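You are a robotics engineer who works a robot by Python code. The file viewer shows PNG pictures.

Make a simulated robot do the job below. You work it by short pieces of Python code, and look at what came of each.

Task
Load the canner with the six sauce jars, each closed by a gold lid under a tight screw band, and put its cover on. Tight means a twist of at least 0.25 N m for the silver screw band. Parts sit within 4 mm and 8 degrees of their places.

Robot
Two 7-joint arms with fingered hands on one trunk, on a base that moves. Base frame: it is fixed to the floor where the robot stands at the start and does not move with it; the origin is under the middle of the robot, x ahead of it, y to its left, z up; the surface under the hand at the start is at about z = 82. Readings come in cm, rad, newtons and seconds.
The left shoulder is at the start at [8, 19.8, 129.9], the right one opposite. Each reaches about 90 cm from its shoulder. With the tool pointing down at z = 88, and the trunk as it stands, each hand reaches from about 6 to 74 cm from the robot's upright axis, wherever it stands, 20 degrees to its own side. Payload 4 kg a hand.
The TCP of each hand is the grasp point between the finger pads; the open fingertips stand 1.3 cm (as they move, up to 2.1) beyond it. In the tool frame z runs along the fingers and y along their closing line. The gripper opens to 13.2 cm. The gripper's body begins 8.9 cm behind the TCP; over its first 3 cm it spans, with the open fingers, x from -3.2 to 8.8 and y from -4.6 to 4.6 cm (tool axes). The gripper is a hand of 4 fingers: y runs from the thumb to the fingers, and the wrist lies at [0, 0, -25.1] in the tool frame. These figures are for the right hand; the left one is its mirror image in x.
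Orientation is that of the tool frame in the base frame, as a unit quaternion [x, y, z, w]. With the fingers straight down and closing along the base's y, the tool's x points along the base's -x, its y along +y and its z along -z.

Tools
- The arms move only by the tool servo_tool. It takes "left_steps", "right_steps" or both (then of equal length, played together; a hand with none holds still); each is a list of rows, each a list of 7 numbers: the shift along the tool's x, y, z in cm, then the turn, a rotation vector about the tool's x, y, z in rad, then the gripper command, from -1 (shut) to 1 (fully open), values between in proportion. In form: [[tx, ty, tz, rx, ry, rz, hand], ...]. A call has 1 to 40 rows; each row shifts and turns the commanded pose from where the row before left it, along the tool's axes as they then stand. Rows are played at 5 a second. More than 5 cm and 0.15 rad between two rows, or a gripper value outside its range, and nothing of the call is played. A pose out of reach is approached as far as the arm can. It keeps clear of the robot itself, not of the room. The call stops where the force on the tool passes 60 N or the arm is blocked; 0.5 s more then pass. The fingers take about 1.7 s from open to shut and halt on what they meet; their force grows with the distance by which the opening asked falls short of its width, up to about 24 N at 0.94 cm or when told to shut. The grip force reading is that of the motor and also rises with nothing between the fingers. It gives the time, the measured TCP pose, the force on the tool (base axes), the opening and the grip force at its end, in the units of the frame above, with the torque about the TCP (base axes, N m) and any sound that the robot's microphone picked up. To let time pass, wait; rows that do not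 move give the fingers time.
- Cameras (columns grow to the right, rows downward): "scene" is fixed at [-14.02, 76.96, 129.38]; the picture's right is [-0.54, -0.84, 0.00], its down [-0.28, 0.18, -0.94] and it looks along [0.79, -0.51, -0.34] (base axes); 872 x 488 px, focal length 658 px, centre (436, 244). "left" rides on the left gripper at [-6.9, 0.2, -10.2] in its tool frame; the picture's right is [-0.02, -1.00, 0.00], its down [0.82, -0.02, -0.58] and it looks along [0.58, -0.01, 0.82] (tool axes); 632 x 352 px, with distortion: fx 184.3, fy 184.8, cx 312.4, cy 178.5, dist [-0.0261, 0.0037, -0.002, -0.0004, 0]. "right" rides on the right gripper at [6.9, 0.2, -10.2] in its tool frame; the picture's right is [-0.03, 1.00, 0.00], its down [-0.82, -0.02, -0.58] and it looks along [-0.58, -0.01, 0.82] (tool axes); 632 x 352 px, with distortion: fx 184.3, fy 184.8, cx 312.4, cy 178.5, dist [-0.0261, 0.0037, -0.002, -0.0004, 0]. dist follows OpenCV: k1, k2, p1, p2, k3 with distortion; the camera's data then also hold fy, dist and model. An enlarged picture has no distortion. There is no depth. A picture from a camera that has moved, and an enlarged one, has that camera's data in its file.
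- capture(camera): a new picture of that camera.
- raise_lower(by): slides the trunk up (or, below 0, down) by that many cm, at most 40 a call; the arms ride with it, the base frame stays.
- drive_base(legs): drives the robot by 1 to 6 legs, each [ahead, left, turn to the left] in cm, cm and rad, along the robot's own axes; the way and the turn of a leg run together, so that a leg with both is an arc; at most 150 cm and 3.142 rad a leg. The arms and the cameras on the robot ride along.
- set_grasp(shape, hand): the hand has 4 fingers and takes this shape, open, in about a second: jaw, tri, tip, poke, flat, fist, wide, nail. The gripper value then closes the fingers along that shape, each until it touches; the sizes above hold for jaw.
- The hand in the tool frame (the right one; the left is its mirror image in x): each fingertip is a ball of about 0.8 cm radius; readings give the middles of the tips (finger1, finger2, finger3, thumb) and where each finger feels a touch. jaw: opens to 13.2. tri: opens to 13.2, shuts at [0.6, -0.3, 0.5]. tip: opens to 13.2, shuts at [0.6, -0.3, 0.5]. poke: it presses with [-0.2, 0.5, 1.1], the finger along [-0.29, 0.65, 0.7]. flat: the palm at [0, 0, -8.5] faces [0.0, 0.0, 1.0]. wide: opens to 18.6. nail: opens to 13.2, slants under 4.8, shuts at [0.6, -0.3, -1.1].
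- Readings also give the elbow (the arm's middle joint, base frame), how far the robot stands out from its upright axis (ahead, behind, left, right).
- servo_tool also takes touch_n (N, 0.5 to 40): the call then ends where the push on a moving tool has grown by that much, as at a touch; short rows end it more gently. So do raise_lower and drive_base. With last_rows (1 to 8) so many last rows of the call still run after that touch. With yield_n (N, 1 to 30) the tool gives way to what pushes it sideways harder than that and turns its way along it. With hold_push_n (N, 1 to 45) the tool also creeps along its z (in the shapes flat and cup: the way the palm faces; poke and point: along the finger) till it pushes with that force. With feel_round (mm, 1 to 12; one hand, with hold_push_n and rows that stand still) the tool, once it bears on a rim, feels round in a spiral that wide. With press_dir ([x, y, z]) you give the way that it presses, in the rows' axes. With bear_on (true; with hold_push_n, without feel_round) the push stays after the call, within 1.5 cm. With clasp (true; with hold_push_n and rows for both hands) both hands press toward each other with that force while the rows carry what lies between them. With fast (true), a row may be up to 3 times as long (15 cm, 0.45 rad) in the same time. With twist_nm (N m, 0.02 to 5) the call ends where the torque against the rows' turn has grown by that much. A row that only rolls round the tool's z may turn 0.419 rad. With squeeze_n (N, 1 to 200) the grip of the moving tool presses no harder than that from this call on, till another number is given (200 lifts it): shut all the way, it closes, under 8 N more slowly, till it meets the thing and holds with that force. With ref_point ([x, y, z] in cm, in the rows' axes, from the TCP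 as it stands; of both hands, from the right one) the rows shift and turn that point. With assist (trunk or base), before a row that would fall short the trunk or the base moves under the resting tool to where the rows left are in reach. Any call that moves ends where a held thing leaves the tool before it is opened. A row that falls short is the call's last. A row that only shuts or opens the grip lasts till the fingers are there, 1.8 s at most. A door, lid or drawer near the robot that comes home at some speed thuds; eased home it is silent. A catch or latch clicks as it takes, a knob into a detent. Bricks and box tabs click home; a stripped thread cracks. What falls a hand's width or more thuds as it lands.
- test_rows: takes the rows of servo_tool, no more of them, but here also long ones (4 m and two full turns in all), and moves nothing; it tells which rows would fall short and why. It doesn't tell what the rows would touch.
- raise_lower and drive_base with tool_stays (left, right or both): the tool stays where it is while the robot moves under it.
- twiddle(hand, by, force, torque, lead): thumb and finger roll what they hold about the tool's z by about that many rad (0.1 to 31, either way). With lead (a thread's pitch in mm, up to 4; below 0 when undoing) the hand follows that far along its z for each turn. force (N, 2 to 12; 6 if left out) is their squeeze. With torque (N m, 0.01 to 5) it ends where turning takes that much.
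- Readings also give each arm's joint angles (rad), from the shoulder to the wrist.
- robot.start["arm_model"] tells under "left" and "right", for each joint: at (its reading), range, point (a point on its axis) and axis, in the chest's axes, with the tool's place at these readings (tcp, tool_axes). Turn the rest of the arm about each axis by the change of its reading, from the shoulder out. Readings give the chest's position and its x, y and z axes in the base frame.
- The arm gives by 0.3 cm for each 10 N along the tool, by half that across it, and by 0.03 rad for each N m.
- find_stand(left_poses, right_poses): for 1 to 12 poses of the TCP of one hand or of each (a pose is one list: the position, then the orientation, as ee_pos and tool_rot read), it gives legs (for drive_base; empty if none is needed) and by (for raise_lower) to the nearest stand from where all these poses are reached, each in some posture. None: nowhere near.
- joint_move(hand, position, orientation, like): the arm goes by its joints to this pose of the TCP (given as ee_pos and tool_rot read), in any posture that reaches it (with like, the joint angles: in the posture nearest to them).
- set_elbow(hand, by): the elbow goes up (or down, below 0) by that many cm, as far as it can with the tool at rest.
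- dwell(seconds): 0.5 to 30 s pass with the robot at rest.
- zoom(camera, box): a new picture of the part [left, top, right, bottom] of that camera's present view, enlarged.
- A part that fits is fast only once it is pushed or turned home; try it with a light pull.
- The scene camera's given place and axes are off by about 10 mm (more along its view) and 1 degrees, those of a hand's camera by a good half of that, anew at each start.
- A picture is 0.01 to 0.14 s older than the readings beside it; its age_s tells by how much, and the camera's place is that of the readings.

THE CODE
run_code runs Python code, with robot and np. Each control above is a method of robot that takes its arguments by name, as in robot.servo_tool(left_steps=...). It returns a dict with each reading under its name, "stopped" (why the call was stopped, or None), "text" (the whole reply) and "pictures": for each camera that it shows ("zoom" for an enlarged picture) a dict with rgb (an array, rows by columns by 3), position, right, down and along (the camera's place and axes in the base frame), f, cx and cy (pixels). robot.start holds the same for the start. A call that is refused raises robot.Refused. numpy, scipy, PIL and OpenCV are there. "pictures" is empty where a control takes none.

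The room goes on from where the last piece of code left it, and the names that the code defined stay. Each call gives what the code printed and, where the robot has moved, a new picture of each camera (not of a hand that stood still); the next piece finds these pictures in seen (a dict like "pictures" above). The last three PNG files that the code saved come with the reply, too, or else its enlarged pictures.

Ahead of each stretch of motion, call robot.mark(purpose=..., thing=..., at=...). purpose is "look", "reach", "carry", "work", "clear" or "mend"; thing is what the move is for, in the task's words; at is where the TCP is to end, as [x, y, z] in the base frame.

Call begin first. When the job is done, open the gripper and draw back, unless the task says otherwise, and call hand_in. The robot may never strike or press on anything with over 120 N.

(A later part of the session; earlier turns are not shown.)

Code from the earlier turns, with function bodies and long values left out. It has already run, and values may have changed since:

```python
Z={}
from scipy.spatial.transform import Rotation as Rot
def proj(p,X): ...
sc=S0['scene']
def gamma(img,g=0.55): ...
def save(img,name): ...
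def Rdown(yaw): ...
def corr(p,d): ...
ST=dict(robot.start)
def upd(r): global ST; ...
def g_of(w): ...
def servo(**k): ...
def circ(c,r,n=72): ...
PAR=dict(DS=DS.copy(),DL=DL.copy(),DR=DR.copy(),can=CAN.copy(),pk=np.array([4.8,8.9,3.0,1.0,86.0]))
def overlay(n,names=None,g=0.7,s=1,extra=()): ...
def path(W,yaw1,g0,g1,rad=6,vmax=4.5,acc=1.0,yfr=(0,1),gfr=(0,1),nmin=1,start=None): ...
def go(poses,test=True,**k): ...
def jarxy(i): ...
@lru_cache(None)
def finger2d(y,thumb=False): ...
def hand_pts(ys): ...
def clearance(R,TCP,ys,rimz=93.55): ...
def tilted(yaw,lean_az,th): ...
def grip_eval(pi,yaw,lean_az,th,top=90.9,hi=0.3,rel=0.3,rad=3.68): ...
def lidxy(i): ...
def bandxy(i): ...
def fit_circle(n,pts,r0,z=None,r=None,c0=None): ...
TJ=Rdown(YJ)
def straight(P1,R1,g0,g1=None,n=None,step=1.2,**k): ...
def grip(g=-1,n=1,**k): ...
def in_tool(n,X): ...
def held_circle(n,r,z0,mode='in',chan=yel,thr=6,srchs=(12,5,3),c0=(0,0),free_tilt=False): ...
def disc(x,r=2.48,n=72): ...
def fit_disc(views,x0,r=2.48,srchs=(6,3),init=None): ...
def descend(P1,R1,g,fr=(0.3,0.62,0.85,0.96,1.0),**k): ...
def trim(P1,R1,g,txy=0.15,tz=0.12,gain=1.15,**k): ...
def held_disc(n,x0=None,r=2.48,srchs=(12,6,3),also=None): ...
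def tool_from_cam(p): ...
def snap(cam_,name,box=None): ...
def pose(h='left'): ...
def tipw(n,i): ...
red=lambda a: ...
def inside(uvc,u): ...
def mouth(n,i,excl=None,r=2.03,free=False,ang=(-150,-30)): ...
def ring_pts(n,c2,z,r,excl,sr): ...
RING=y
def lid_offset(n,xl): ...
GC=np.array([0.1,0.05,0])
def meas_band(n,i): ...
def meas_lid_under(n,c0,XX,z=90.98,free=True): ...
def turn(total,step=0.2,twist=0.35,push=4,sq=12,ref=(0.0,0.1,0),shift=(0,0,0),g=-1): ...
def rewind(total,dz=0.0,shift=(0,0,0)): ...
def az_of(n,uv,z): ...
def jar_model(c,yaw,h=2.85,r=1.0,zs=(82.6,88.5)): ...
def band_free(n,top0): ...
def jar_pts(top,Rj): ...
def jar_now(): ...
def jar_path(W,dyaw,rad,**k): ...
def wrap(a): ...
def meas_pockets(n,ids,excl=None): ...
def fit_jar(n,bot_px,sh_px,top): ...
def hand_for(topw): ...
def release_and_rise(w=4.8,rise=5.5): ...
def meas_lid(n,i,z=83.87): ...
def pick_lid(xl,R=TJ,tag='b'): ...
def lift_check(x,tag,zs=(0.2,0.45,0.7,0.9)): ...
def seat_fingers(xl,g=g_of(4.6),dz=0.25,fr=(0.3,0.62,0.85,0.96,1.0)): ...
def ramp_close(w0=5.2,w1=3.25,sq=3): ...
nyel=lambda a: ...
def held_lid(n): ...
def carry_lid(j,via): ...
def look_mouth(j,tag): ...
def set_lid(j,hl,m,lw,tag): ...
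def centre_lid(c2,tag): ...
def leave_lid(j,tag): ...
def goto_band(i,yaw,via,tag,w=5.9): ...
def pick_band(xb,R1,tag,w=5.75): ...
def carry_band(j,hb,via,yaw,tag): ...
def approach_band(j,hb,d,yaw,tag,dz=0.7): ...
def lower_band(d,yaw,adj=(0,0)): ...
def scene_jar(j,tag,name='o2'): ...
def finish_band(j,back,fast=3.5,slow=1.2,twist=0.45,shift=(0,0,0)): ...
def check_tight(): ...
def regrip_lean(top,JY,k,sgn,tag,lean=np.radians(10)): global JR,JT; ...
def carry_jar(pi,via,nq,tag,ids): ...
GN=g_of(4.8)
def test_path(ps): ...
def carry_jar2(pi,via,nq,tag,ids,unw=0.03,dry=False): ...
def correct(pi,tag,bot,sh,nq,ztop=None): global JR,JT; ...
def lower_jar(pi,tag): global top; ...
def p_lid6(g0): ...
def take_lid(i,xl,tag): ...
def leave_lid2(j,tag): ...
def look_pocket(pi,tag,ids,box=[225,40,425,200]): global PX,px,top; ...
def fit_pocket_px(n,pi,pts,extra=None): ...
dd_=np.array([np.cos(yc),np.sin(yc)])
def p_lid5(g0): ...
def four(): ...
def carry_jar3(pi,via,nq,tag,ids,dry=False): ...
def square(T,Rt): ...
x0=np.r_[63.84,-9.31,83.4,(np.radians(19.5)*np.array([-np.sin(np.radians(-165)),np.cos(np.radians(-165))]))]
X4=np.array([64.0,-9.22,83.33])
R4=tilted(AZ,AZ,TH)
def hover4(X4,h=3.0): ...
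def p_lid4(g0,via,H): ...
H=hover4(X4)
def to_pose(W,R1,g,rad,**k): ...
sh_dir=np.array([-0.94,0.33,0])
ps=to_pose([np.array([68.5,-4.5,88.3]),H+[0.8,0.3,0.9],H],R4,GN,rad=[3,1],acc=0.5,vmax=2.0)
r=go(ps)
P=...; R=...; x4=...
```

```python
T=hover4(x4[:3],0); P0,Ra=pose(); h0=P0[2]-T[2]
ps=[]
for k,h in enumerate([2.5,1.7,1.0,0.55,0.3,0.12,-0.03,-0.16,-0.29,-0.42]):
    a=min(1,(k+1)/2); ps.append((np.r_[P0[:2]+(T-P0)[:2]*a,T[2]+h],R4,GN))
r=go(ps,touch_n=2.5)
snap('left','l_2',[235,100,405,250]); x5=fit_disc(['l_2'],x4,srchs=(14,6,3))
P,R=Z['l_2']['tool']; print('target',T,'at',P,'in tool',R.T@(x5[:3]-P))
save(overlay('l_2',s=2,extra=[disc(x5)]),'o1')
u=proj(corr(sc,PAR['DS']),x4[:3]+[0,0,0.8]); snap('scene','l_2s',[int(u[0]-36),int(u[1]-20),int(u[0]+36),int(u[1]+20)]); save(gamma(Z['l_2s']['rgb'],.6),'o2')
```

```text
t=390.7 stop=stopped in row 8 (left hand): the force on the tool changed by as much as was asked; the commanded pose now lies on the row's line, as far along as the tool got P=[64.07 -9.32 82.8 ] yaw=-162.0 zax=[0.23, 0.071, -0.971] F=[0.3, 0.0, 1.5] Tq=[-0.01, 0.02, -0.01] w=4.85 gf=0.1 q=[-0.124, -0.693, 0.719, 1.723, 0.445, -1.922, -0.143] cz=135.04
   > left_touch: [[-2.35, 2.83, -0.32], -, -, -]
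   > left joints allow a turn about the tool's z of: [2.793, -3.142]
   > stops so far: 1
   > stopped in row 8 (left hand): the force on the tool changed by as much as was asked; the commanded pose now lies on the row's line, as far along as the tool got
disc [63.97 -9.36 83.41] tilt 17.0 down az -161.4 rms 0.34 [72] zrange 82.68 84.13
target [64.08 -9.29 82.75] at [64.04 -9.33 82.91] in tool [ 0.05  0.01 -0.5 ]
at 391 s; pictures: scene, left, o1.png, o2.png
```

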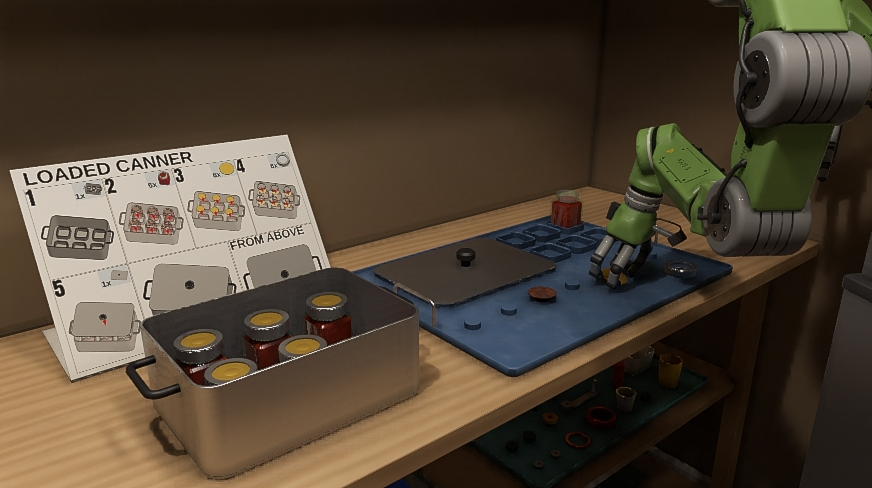

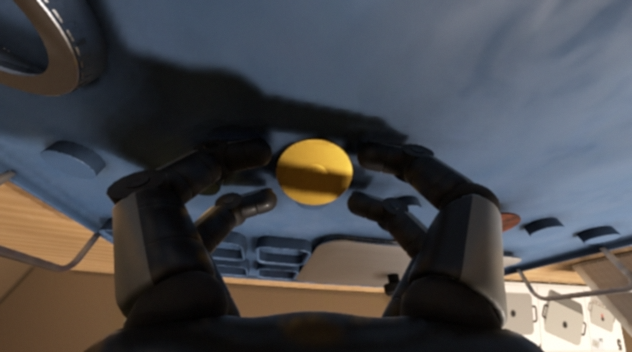

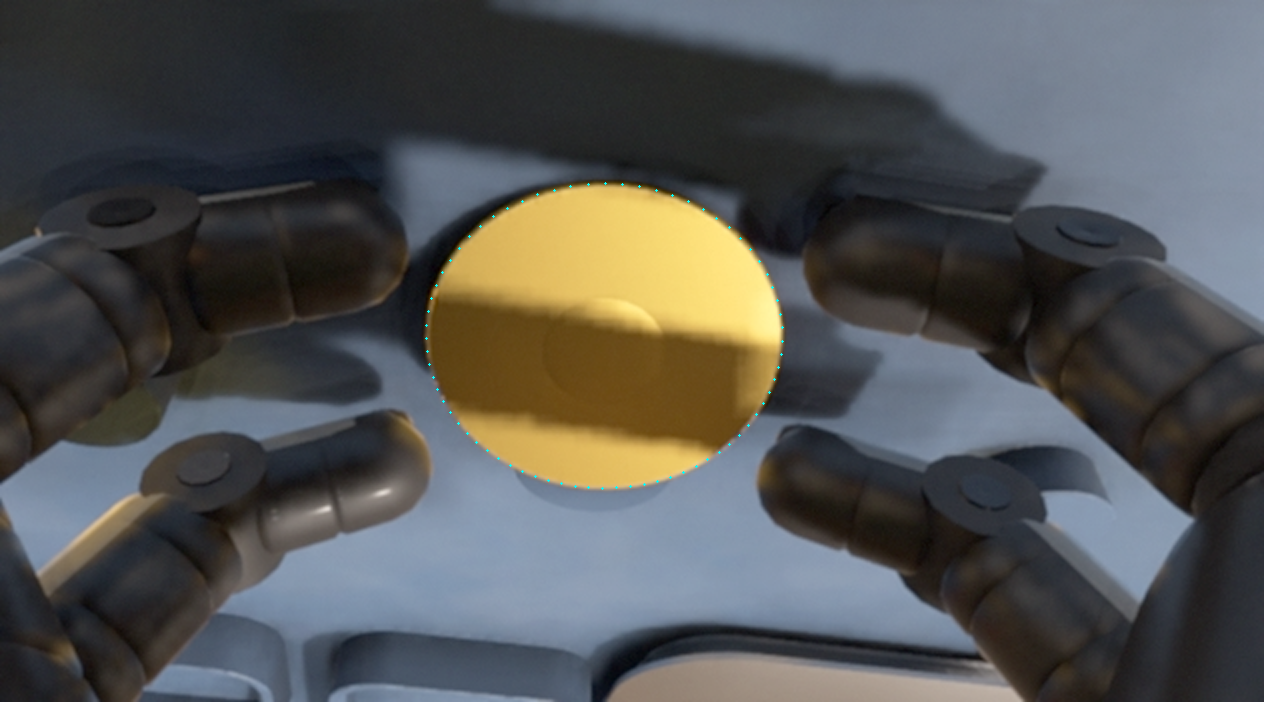

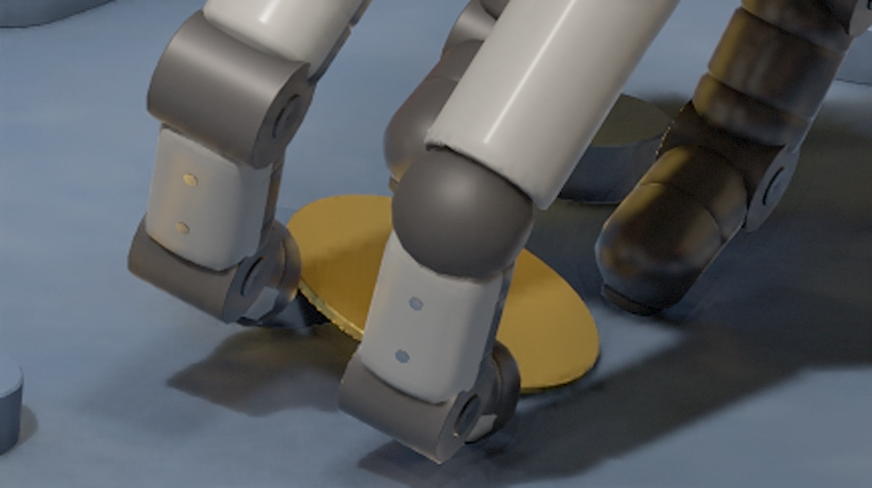

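```python
r=servo(left_steps=[[0,0,0,0,0,0,GN],[0,0,0,0,0,0,-1]],hold_push_n=3,squeeze_n=5); print(r['left_fingertips'])
snap('left','l_3',[235,100,405,250]); P,R=Z['l_3']['tool']; hl,HX=held_lid('l_3'); save(overlay('l_3',s=2,extra=[HX]),'o1')
u=proj(corr(sc,PAR['DS']),x4[:3]+[0,0,0.8]); snap('scene','l_3s',[int(u[0]-36),int(u[1]-20),int(u[0]+36),int(u[1]+20)]); save(gamma(Z['l_3s']['rgb'],.6),'o2')
```

```text
t=393.0 stop=None P=[64.16 -9.4  82.95] yaw=-162.0 zax=[0.232, 0.069, -0.97] F=[-0.2, -2.4, 5.1] Tq=[-0.06, 0.0, 0.01] w=3.17 gf=0.0 q=[-0.124, -0.695, 0.721, 1.726, 0.447, -1.922, -0.141] cz=135.05
   > left_touch: [[-1.66, 1.43, -0.29], -, [1.53, -2.37, -0.64], [-1.42, -2.48, -0.39]]
   > left joints allow a turn about the tool's z of: [2.793, -3.142]
   > stops so far: 1
[[-1.81, 1.79, -0.9], [1.83, 2.4, -1.11], [1.82, -2.82, -1.06], [-1.79, -2.89, -1.03]]
held lid [-0.16 -0.4  -0.75] 76 med 0.87
at 393 s; pictures: scene, left, o1.png, o2.png
```

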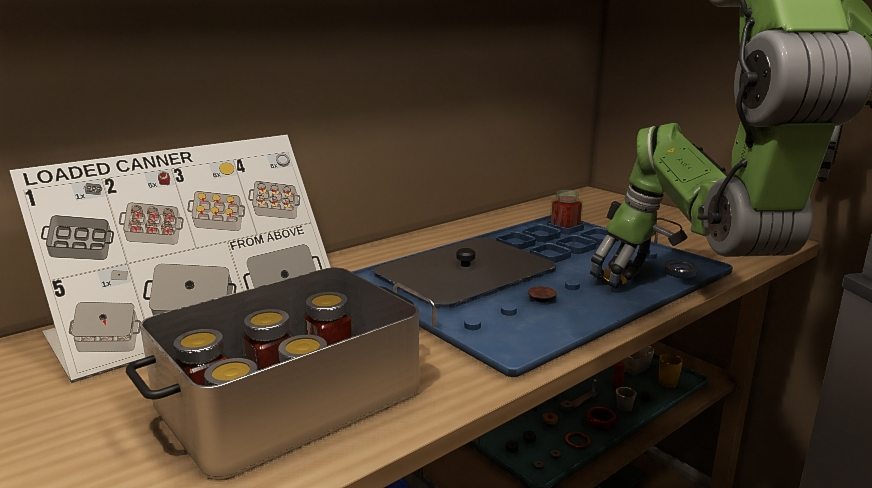

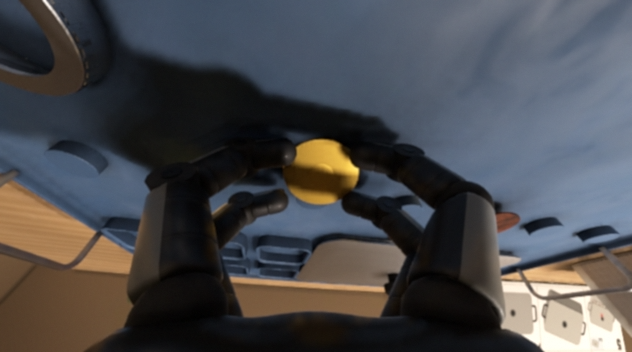

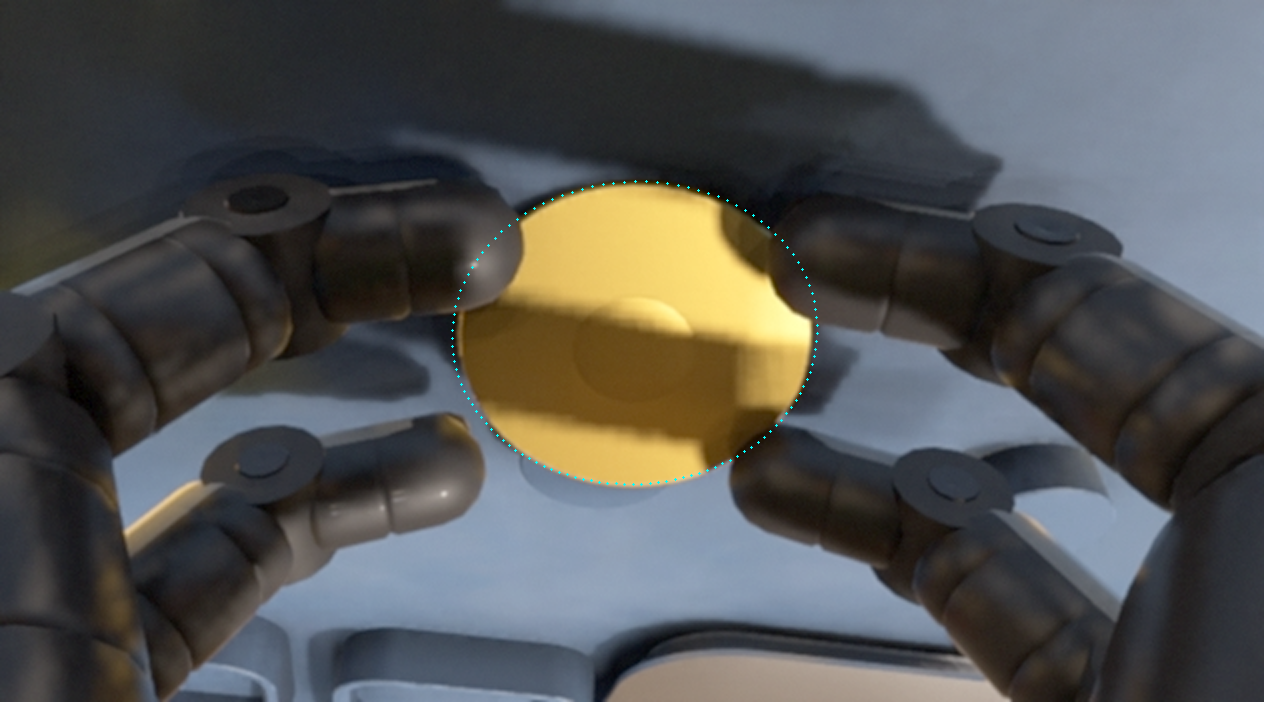

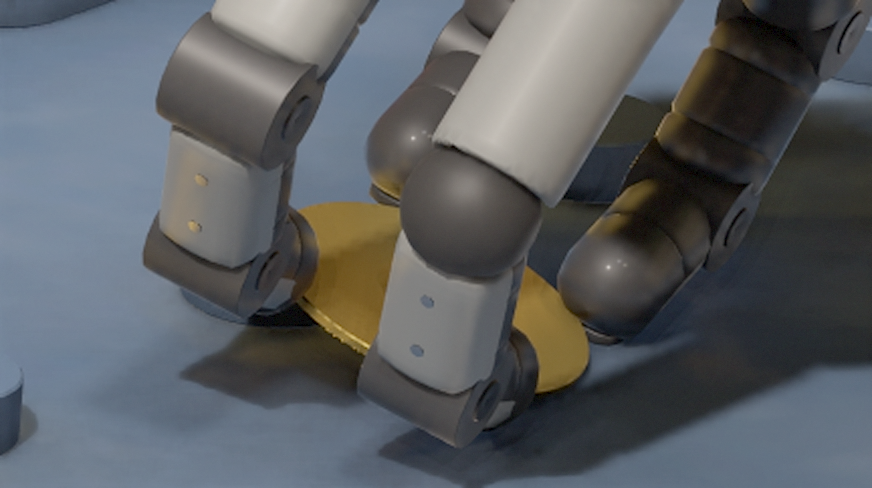

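```python
r=servo(left_steps=[[0,0,0,0,0,0,-1]]*3,squeeze_n=5); print(r['left_fingertips'])
snap('left','l_4',[235,100,405,250]); P,R=Z['l_4']['tool']; x6=fit_disc(['l_4'],x5,srchs=(14,6,3)); print(R.T@(x6[:3]-P)); save(overlay('l_4',s=2,extra=[disc(x6)]),'o1')
snap('scene','l_4s',[int(u[0]-36),int(u[1]-20),int(u[0]+36),int(u[1]+20)]); save(gamma(Z['l_4s']['rgb'],.6),'o2')
```

```text
t=394.1 stop=None P=[64.16 -9.43 82.99] yaw=-161.9 zax=[0.23, 0.069, -0.971] F=[0.0, -3.2, 5.4] Tq=[-0.01, 0.07, -0.03] w=3.17 gf=0.2 q=[-0.124, -0.695, 0.723, 1.726, 0.449, -1.923, -0.141] cz=135.03
   > left_touch: [[-1.56, 1.19, -0.31], -, [1.51, -2.64, -0.52], [-1.42, -2.58, -0.34]]
   > left joints allow a turn about the tool's z of: [2.793, -3.142]
   > stops so far: 1
[[-1.79, 1.6, -0.85], [1.83, 2.4, -1.11], [1.8, -2.93, -1.11], [-1.76, -2.9, -0.96]]
disc [64.48 -8.76 82.76] tilt 23.9 down az -146.5 rms 1.1 [46] zrange 81.75 83.76
[ 0.51 -0.45  0.3 ]
at 394 s; pictures: scene, o1.png, o2.png
```

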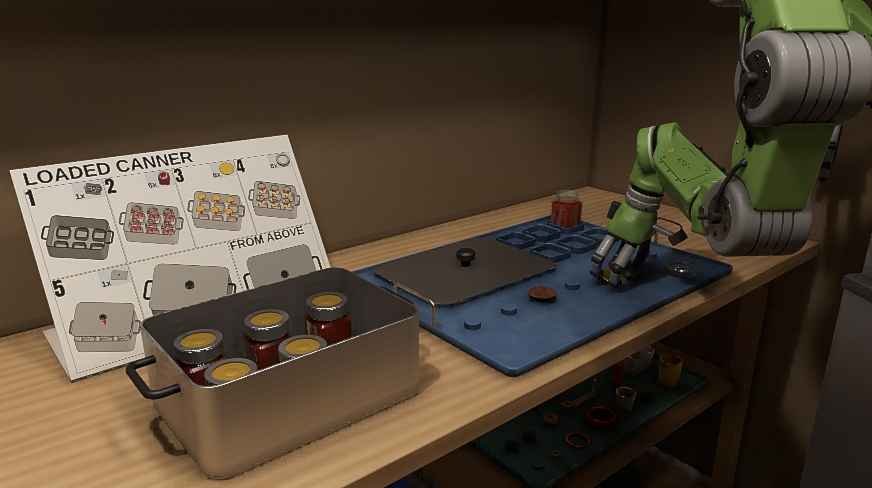

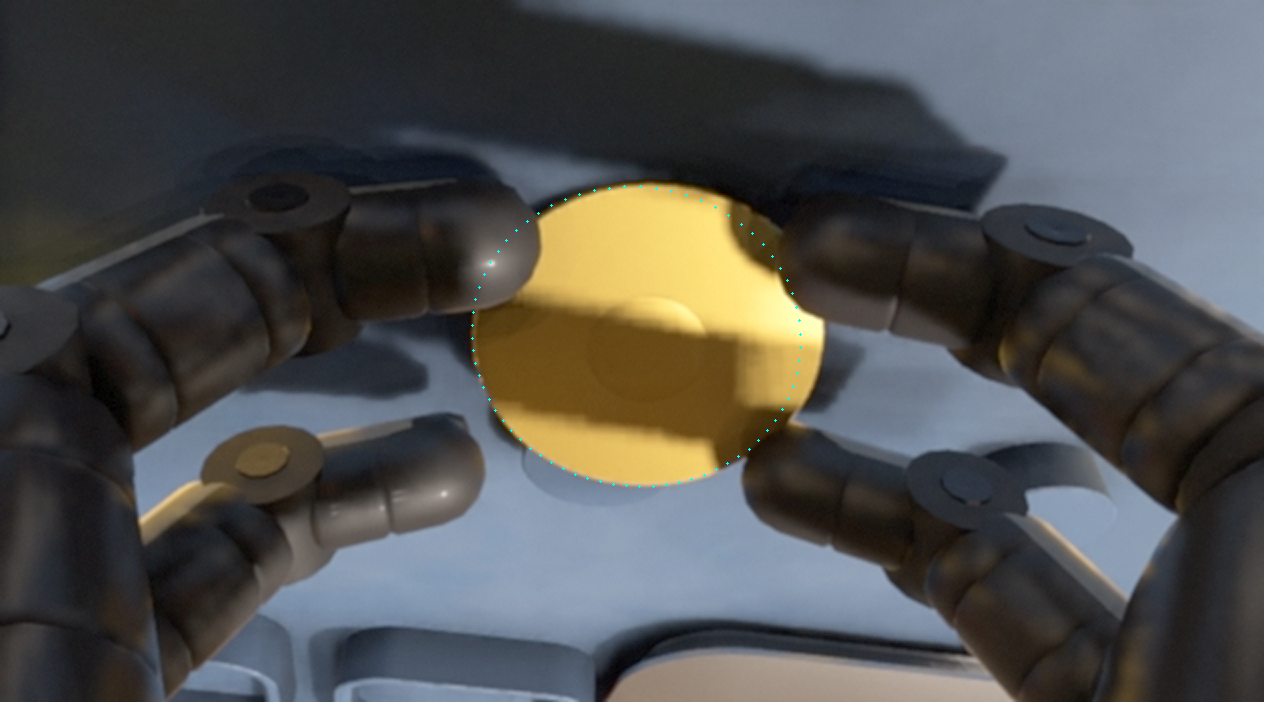

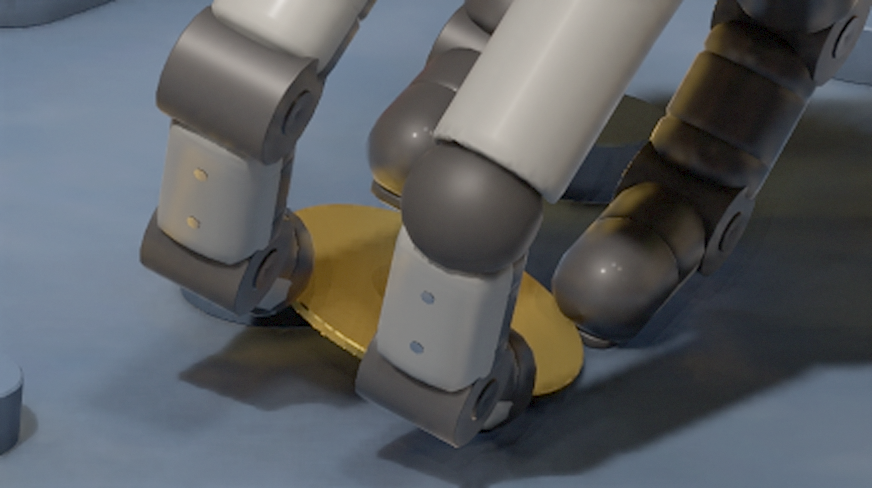

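```python
P0,Ra=pose()
r=go([(P0+[0,0,z],Ra,-1) for z in (0.07,0.14,0.21,0.28,0.28,0.28)]); print(r['left_fingertips'])
snap('left','l_5',[235,100,405,250]); P,R=Z['l_5']['tool']; hl,HX=held_lid('l_5'); save(overlay('l_5',s=2,extra=[HX]),'o1')
snap('scene','l_5s',[int(u[0]-36),int(u[1]-20),int(u[0]+36),int(u[1]+20)]); save(gamma(Z['l_5s']['rgb'],.6),'o2')
```

```text
t=395.3 stop=None P=[64.11 -9.35 83.26] yaw=-162.0 zax=[0.23, 0.073, -0.971] F=[0.3, 0.5, 0.5] Tq=[-0.02, -0.01, -0.03] w=2.91 gf=5.1 q=[-0.122, -0.696, 0.726, 1.728, 0.45, -1.932, -0.141] cz=135.02
   > left_touch: [[-1.37, 1.41, -0.33], [1.37, 1.47, -0.36], [1.54, -2.34, -0.55], [-1.41, -2.48, -0.29]]
   > left joints allow a turn about the tool's z of: [2.793, -3.142]
   > stops so far: 1
[[-1.81, 1.68, -0.98], [1.83, 1.99, -1.14], [1.84, -2.72, -1.03], [-1.8, -2.68, -0.99]]
held lid [-0.14 -0.41 -0.74] 64 med 0.58
at 395 s; pictures: scene, o1.png, o2.png
```

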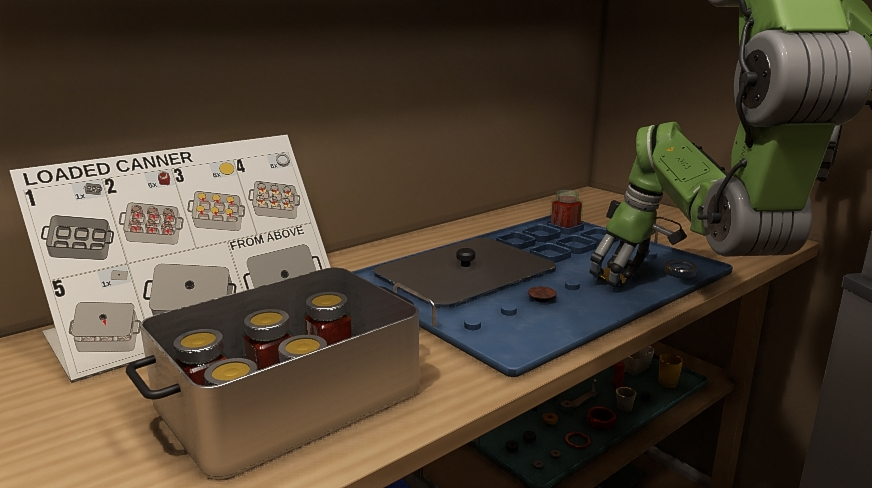

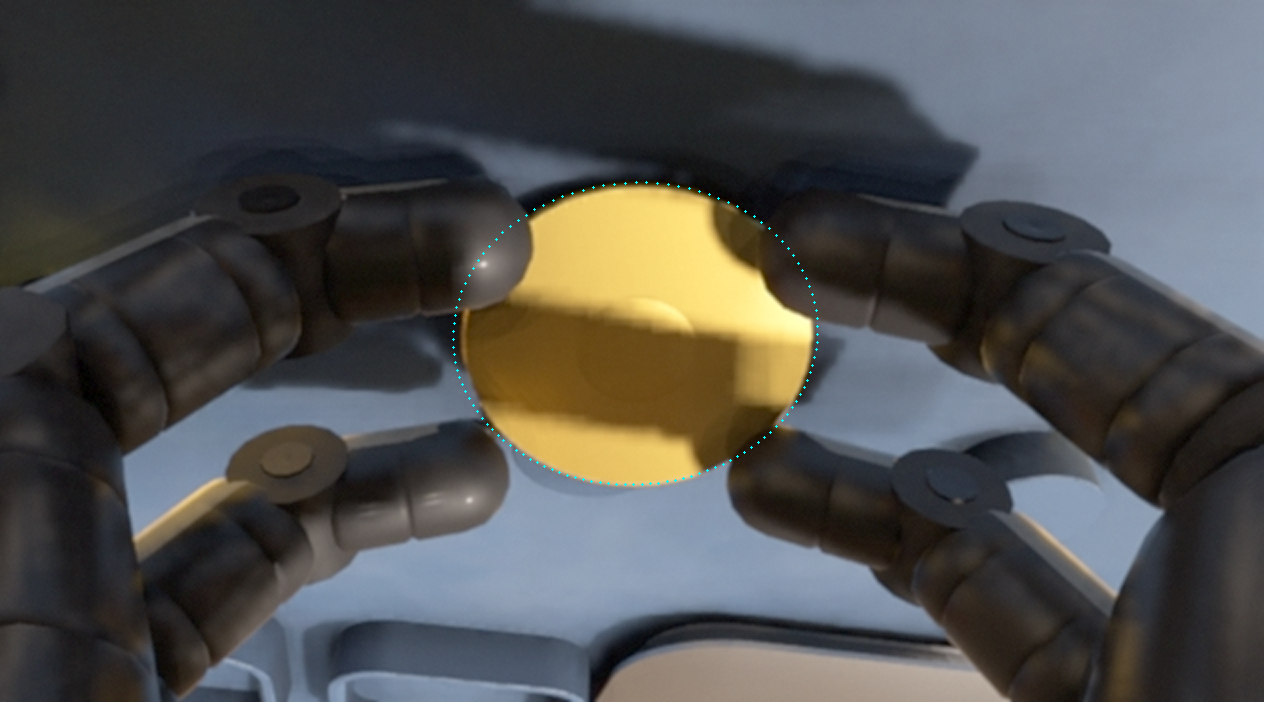

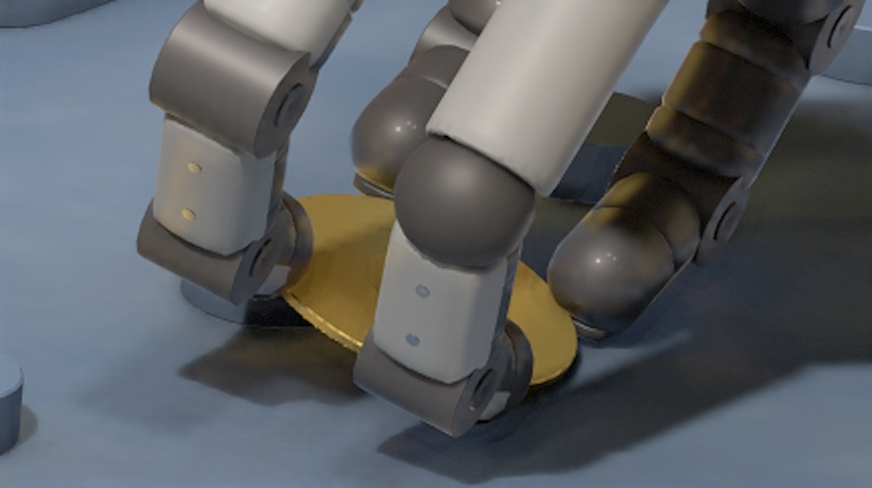

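```python
robot.mark(purpose='carry',thing='gold lid',at=[*jarxy(5),90.8])
P0,Ra=pose()
r=go([(P0+[0,0,z],Ra,-1) for z in (0.2,0.55,1.0,1.4,1.6)]); print(r['left_fingertips'])
snap('left','l_6',[235,100,405,250]); P,R=Z['l_6']['tool']; hl,HX=held_lid('l_6'); save(overlay('l_6',s=2,extra=[HX]),'o1')
u=proj(corr(sc,PAR['DS']),x4[:3]+[0,0,2.4]); snap('scene','l_6s',[int(u[0]-30),int(u[1]-17),int(u[0]+30),int(u[1]+17)]); save(gamma(Z['l_6s']['rgb'],.6),'o2')
```

```text
t=396.7 stop=None P=[64.04 -9.17 84.8 ] yaw=-162.0 zax=[0.232, 0.071, -0.97] F=[0.7, 0.3, 0.4] Tq=[0.01, 0.02, -0.02] w=2.88 gf=4.9 q=[-0.12, -0.716, 0.768, 1.751, 0.482, -1.995, -0.119] cz=135.02
   > left_touch: [[-1.34, 1.38, -0.35], [1.39, 1.48, -0.4], [1.5, -2.45, -0.45], [-1.38, -2.45, -0.38]]
   > left joints allow a turn about the tool's z of: [2.967, -3.142]
   > stops so far: 1
[[-1.81, 1.68, -0.98], [1.83, 1.99, -1.14], [1.84, -2.72, -1.03], [-1.9, -2.69, -0.97]]
held lid [-0.14 -0.34 -0.73] 55 med 0.58
at 397 s; pictures: scene, left, o1.png, o2.png
```

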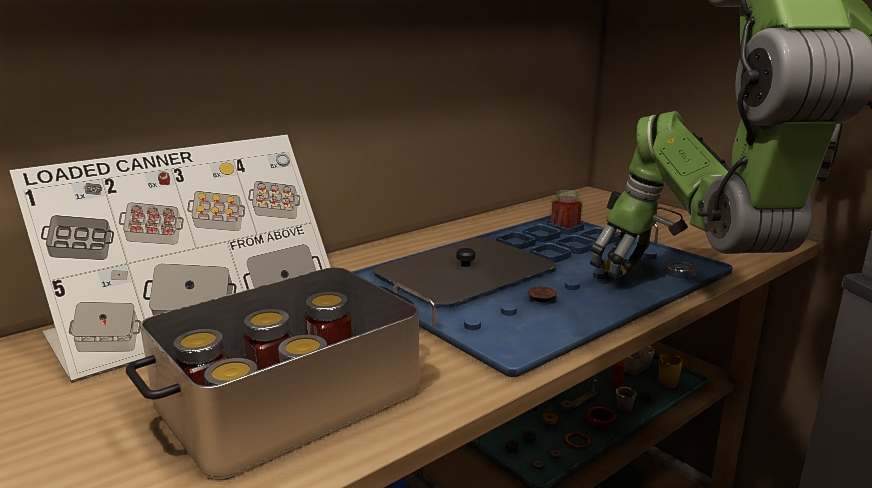

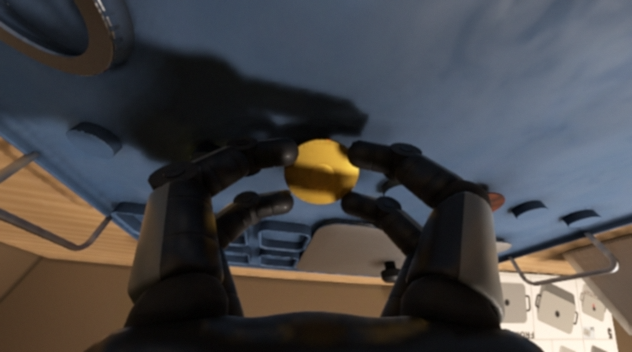

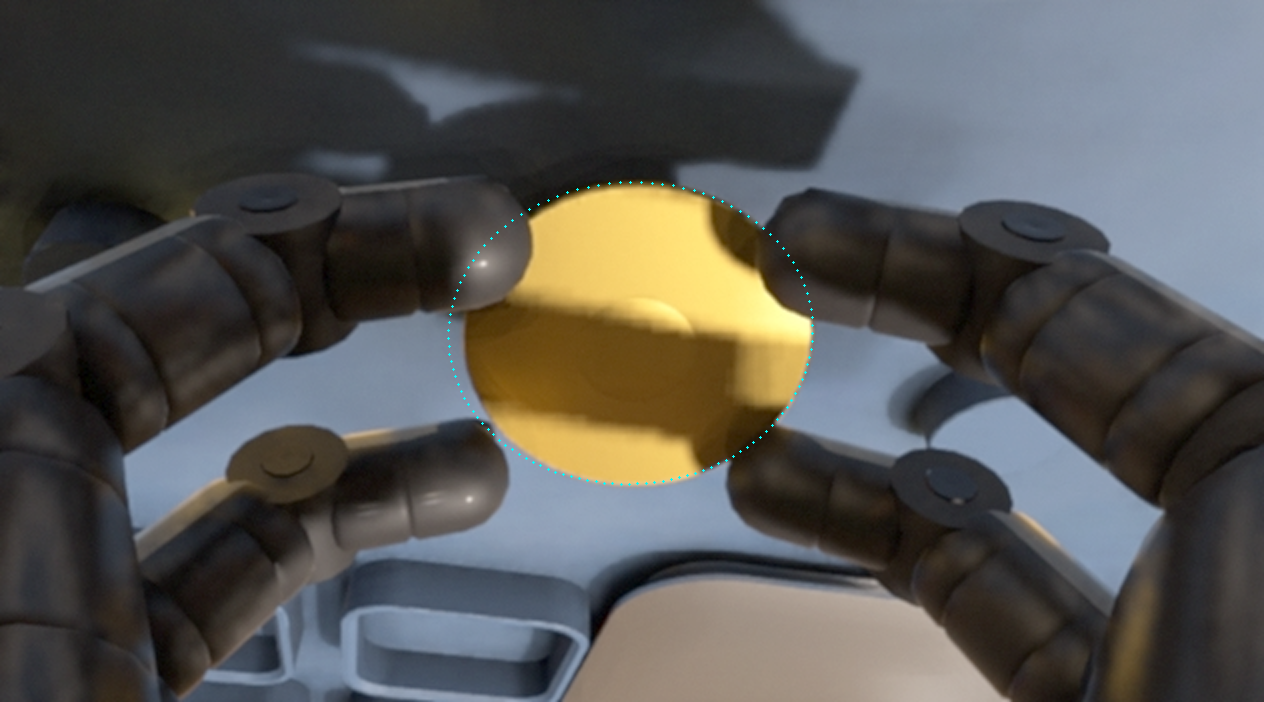

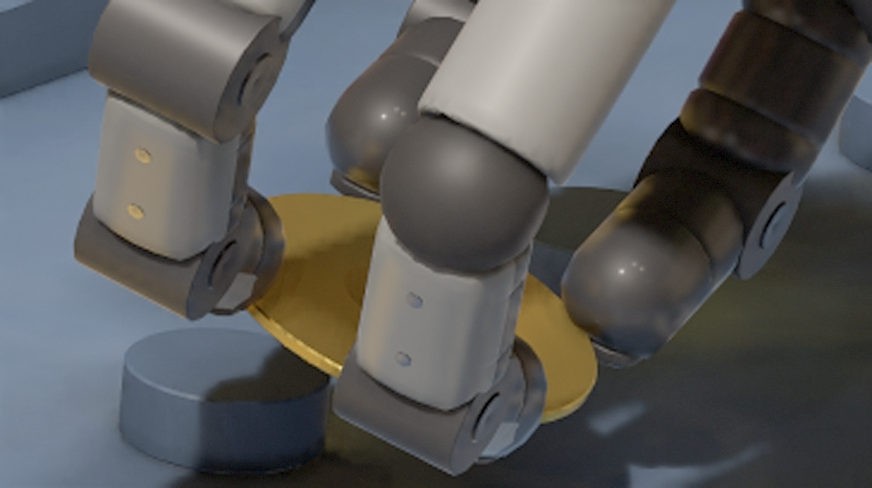

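```python
hl=np.array([0.04,-0.46,-0.42]); tgt=jarxy(5)-(TJ@np.r_[hl[:2],0])[:2]
ps=to_pose([np.array([67,-10.5,88.0]),np.array([79,-16.5,94.2]),np.r_[tgt,94.2],np.r_[tgt,93.2]],TJ,-1,rad=[3,6,3],acc=0.5,vmax=3.0); print(len(ps))
r=go(ps); print(r['left_fingertips'])
if not r['stopped']: hl,m,lw=look_mouth(5,'l_7')
u=proj(corr(sc,PAR['DS']),np.r_[jarxy(5),92.6]); snap('scene','l_7s',[int(u[0]-30),int(u[1]-17),int(u[0]+30),int(u[1]+17)]); save(gamma(Z['l_7s']['rgb'],.6),'o2')
```

```text
17
t=400.9 stop=None P=[ 91.47 -22.49  93.26] yaw=-82.9 zax=[0.004, 0.01, -1.0] F=[0.6, 0.2, 0.1] Tq=[0.01, -0.04, 0.04] w=2.82 gf=4.6 q=[-0.023, 0.7, 0.543, 0.398, 0.658, -2.011, 1.197] cz=134.78
   > left_touch: [[-1.42, 1.43, -0.36], [1.43, 1.59, -0.36], [1.52, -2.46, -0.54], [-1.47, -2.37, -0.34]]
   > left joints allow a turn about the tool's z of: [4.189, -1.92]
   > stops so far: 1
[[-1.78, 1.59, -0.94], [1.83, 1.99, -1.14], [1.84, -2.72, -1.03], [-1.83, -2.61, -0.92]]
held lid [-0.19 -0.34 -0.85] 51 med 0.45
mouth [ 90.87 -22.51   2.04] 38 rms 0.006 vs model [-0.03 -0.15]
lid-mouth [ 0.02 -0.3 ] height 3.2292324047324428
at 401 s; pictures: scene, left, o1.png, o2.png
```

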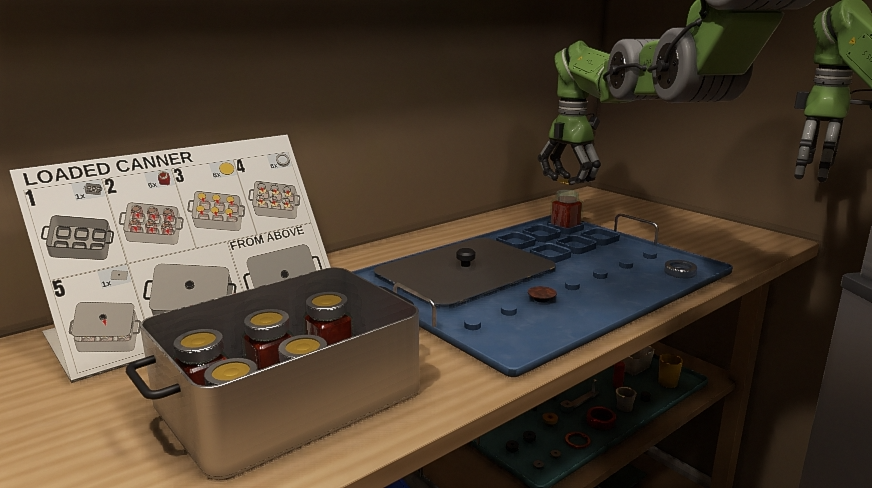

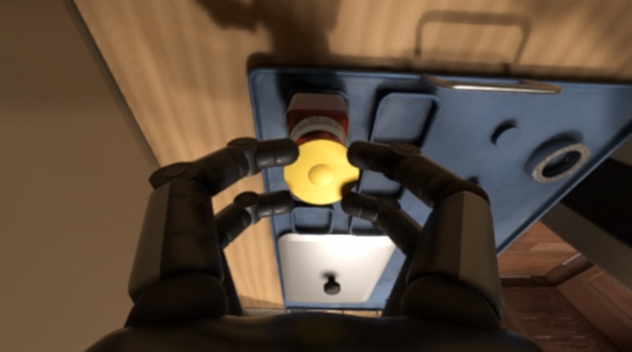

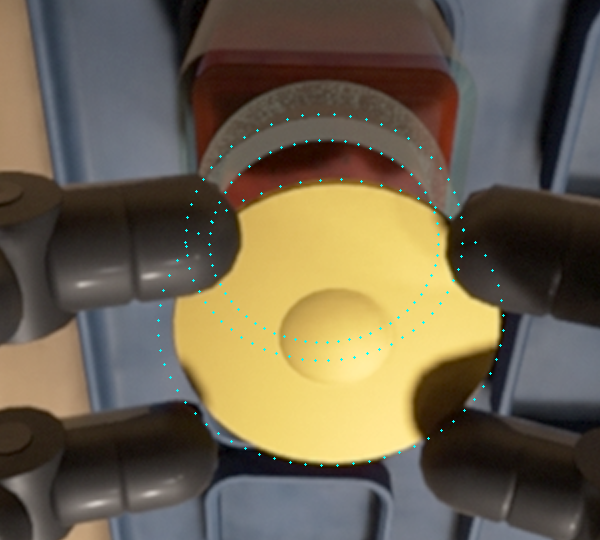

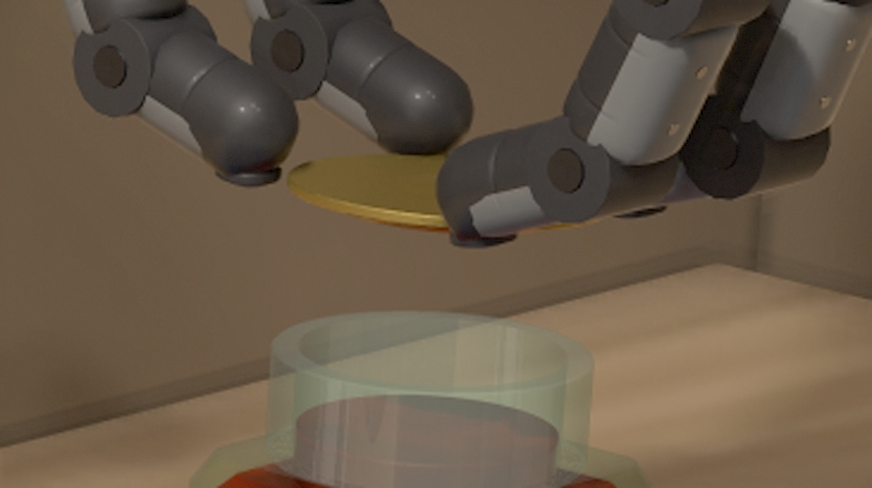

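```python
hl=np.array([0.06,-0.465,-0.43]); P,R=Z['l_7']['tool']; lw=P+R@hl; print(lw[:2]-m[:2],lw[2])
P0,Ra=pose(); T=P0+np.r_[m[:2]-lw[:2],91.17-lw[2]]
r=descend(T,TJ,-1)
P0,Ra=pose()
r=go([(P0,Ra,g_of(3.95)),(P0,Ra,g_of(4.35)),(P0,Ra,g_of(4.75))]); print(r['left_fingertips'])
tag='l_8'; snap('left',tag,[235,100,405,250]); x=fit_disc([tag],np.r_[m[:2],91.0,0,0],srchs=(12,5,3)); c2,l2=lid_offset(tag,x)
save(overlay(tag,s=2,extra=[circ(np.r_[c2,RING[0]],RING[1],80),circ(np.r_[c2,90.87],2.47,80)])[30:600,300:900],'o1'); scene_jar(5,'l_8s')
```

```text
[-0.13 -0.06] 93.68095909266259
t=402.1 stop=None P=[ 91.5  -22.58  90.82] yaw=-82.9 zax=[0.0, 0.0, -1.0] F=[0.1, -0.1, 3.6] Tq=[-0.07, -0.01, 0.02] w=2.85 gf=5.4 q=[-0.019, 0.733, 0.457, 0.391, 0.621, -1.923, 1.147] cz=134.76
   > left_touch: [[-1.42, 1.33, -0.35], [1.42, 1.55, -0.37], [1.5, -2.44, -0.49], [-1.45, -2.27, -0.29]]
   > left joints allow a turn about the tool's z of: [4.189, -1.92]
   > stops so far: 1
t=403.9 stop=None P=[ 91.41 -22.44  90.71] yaw=-82.9 zax=[-0.002, 0.004, -1.0] F=[-1.0, 0.1, 0.6] Tq=[0.01, 0.01, 0.0] w=4.81 gf=0.0 q=[-0.019, 0.733, 0.454, 0.389, 0.62, -1.922, 1.147] cz=134.79
   > left joints allow a turn about the tool's z of: [4.189, -1.92]
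   > stops so far: 1
[[-1.76, 3.18, -1.09], [1.78, 3.13, -1.02], [1.76, -3.16, -1.06], [-1.87, -3.23, -1.09]]
disc [ 90.99 -22.32  90.95] tilt 0.3 down az -99.2 rms 0.38 [72] zrange 90.94 90.97
neck [ 90.93 -22.41] 52 rms 0.15 lid [ 91.   -22.33   2.48] lid-neck [0.07 0.08]
at 404 s; pictures: scene, left, o1.png, o2.png
```

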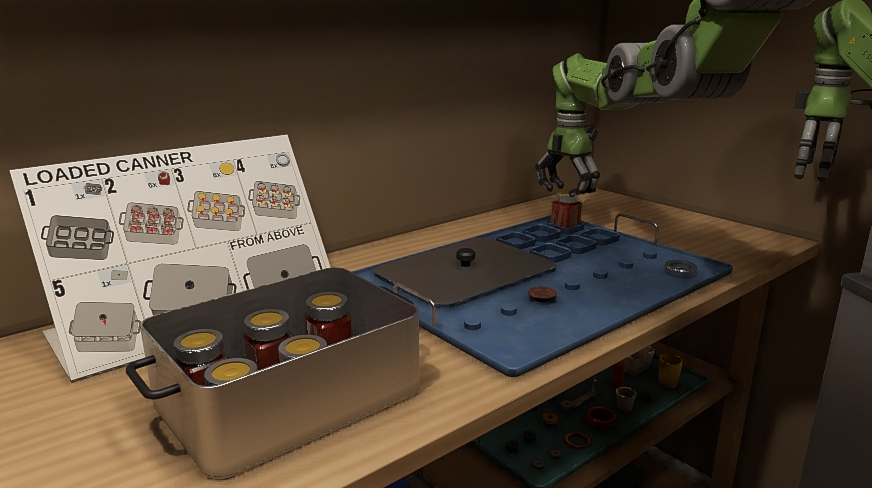

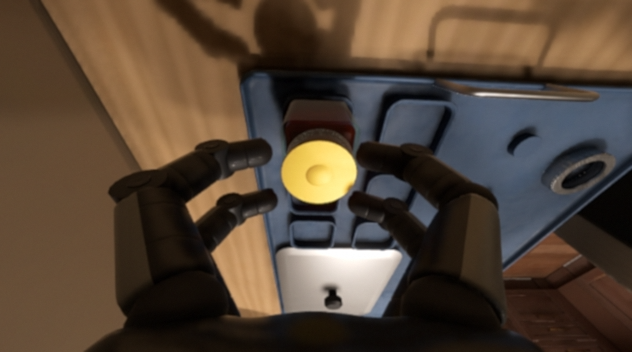

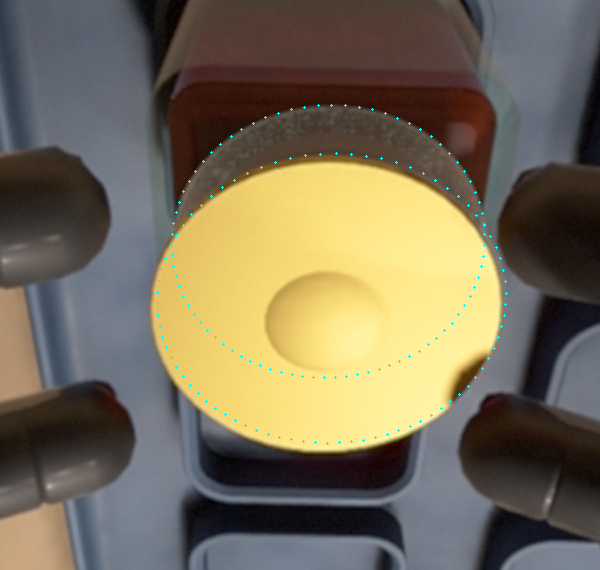

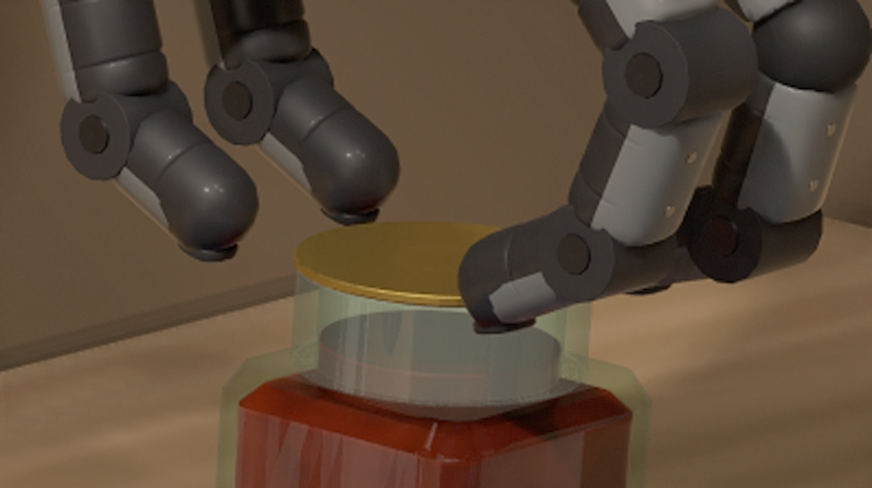

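```python
robot.mark(purpose='clear',thing='gold lid',at=[*jarxy(5),94.5])
P0,Ra=pose(); s_=np.r_[-0.25*dd_,0]
r=go([(P0+s_+[0,0,0.15],Ra,g_of(4.8)),(P0+s_+[0,0,0.9],Ra,g_of(4.9)),(np.r_[P0[:2],92.8]+s_,Ra,g_of(5.4)),(np.r_[P0[:2],94.0]+s_,Ra,g_of(6.5)),(np.r_[P0[:2],94.5]+s_,Ra,g_of(8))])
tag='l_9'; snap('left',tag,[235,80,405,220]); x=fit_disc([tag],np.r_[jarxy(5),91.0,0,0],srchs=(12,5,3)); c2,l2=lid_offset(tag,x); LOFF=l2[:2]-c2
yw=np.radians(-35); R1=Rdown(yw); b=np.r_[bandxy(5),0]-R1@GC
via=[np.array([74,-22.4,94.0])]
t=test_path(path(via+[np.r_[b[:2],89.0],np.r_[b[:2],86.6]],yw,1,g_of(5.9),rad=[7]*len(via)+[2.5],yfr=(0,0.8),gfr=(0,0.7),acc=0.8)+[(np.r_[b[:2],84.2],R1,g_of(5.9))]); print(t)
if t.startswith('every') and np.hypot(*LOFF)<0.135: xb=goto_band(5,yw,via,'l_10')
```

```text
t=405.4 stop=None P=[ 91.38 -22.37  94.63] yaw=-82.9 zax=[-0.001, 0.001, -1.0] F=[0.4, -0.1, -0.2] Tq=[-0.04, -0.01, -0.03] w=8.33 gf=0.0 q=[-0.017, 0.688, 0.6, 0.379, 0.688, -2.051, 1.215] cz=134.79
   > left joints allow a turn about the tool's z of: [4.363, -1.745]
   > stops so far: 1
disc [ 91.06 -22.5   90.88] tilt 0.2 down az 11.1 rms 0.13 [72] zrange 90.87 90.89
neck [ 90.99 -22.59] 52 rms 0.17 lid [ 91.06 -22.55   2.46] lid-neck [0.07 0.04]
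every row is in reach
t=409.4 stop=None P=[ 59.9  -22.63  86.68] yaw=-34.9 zax=[-0.001, -0.01, -1.0] F=[0.1, 1.7, 0.6] Tq=[0.01, 0.04, 0.02] w=5.88 gf=0.0 q=[-0.41, -0.784, 1.459, 1.009, 0.703, -2.066, 2.456] cz=134.71
   > left joints allow a turn about the tool's z of: [5.76, -0.524]
   > stops so far: 1
band [ 59.82 -22.47  84.12] vs model [ 0.01 -0.04] 63 72 med 0.75
at 409 s; pictures: scene, left, o1.png
```

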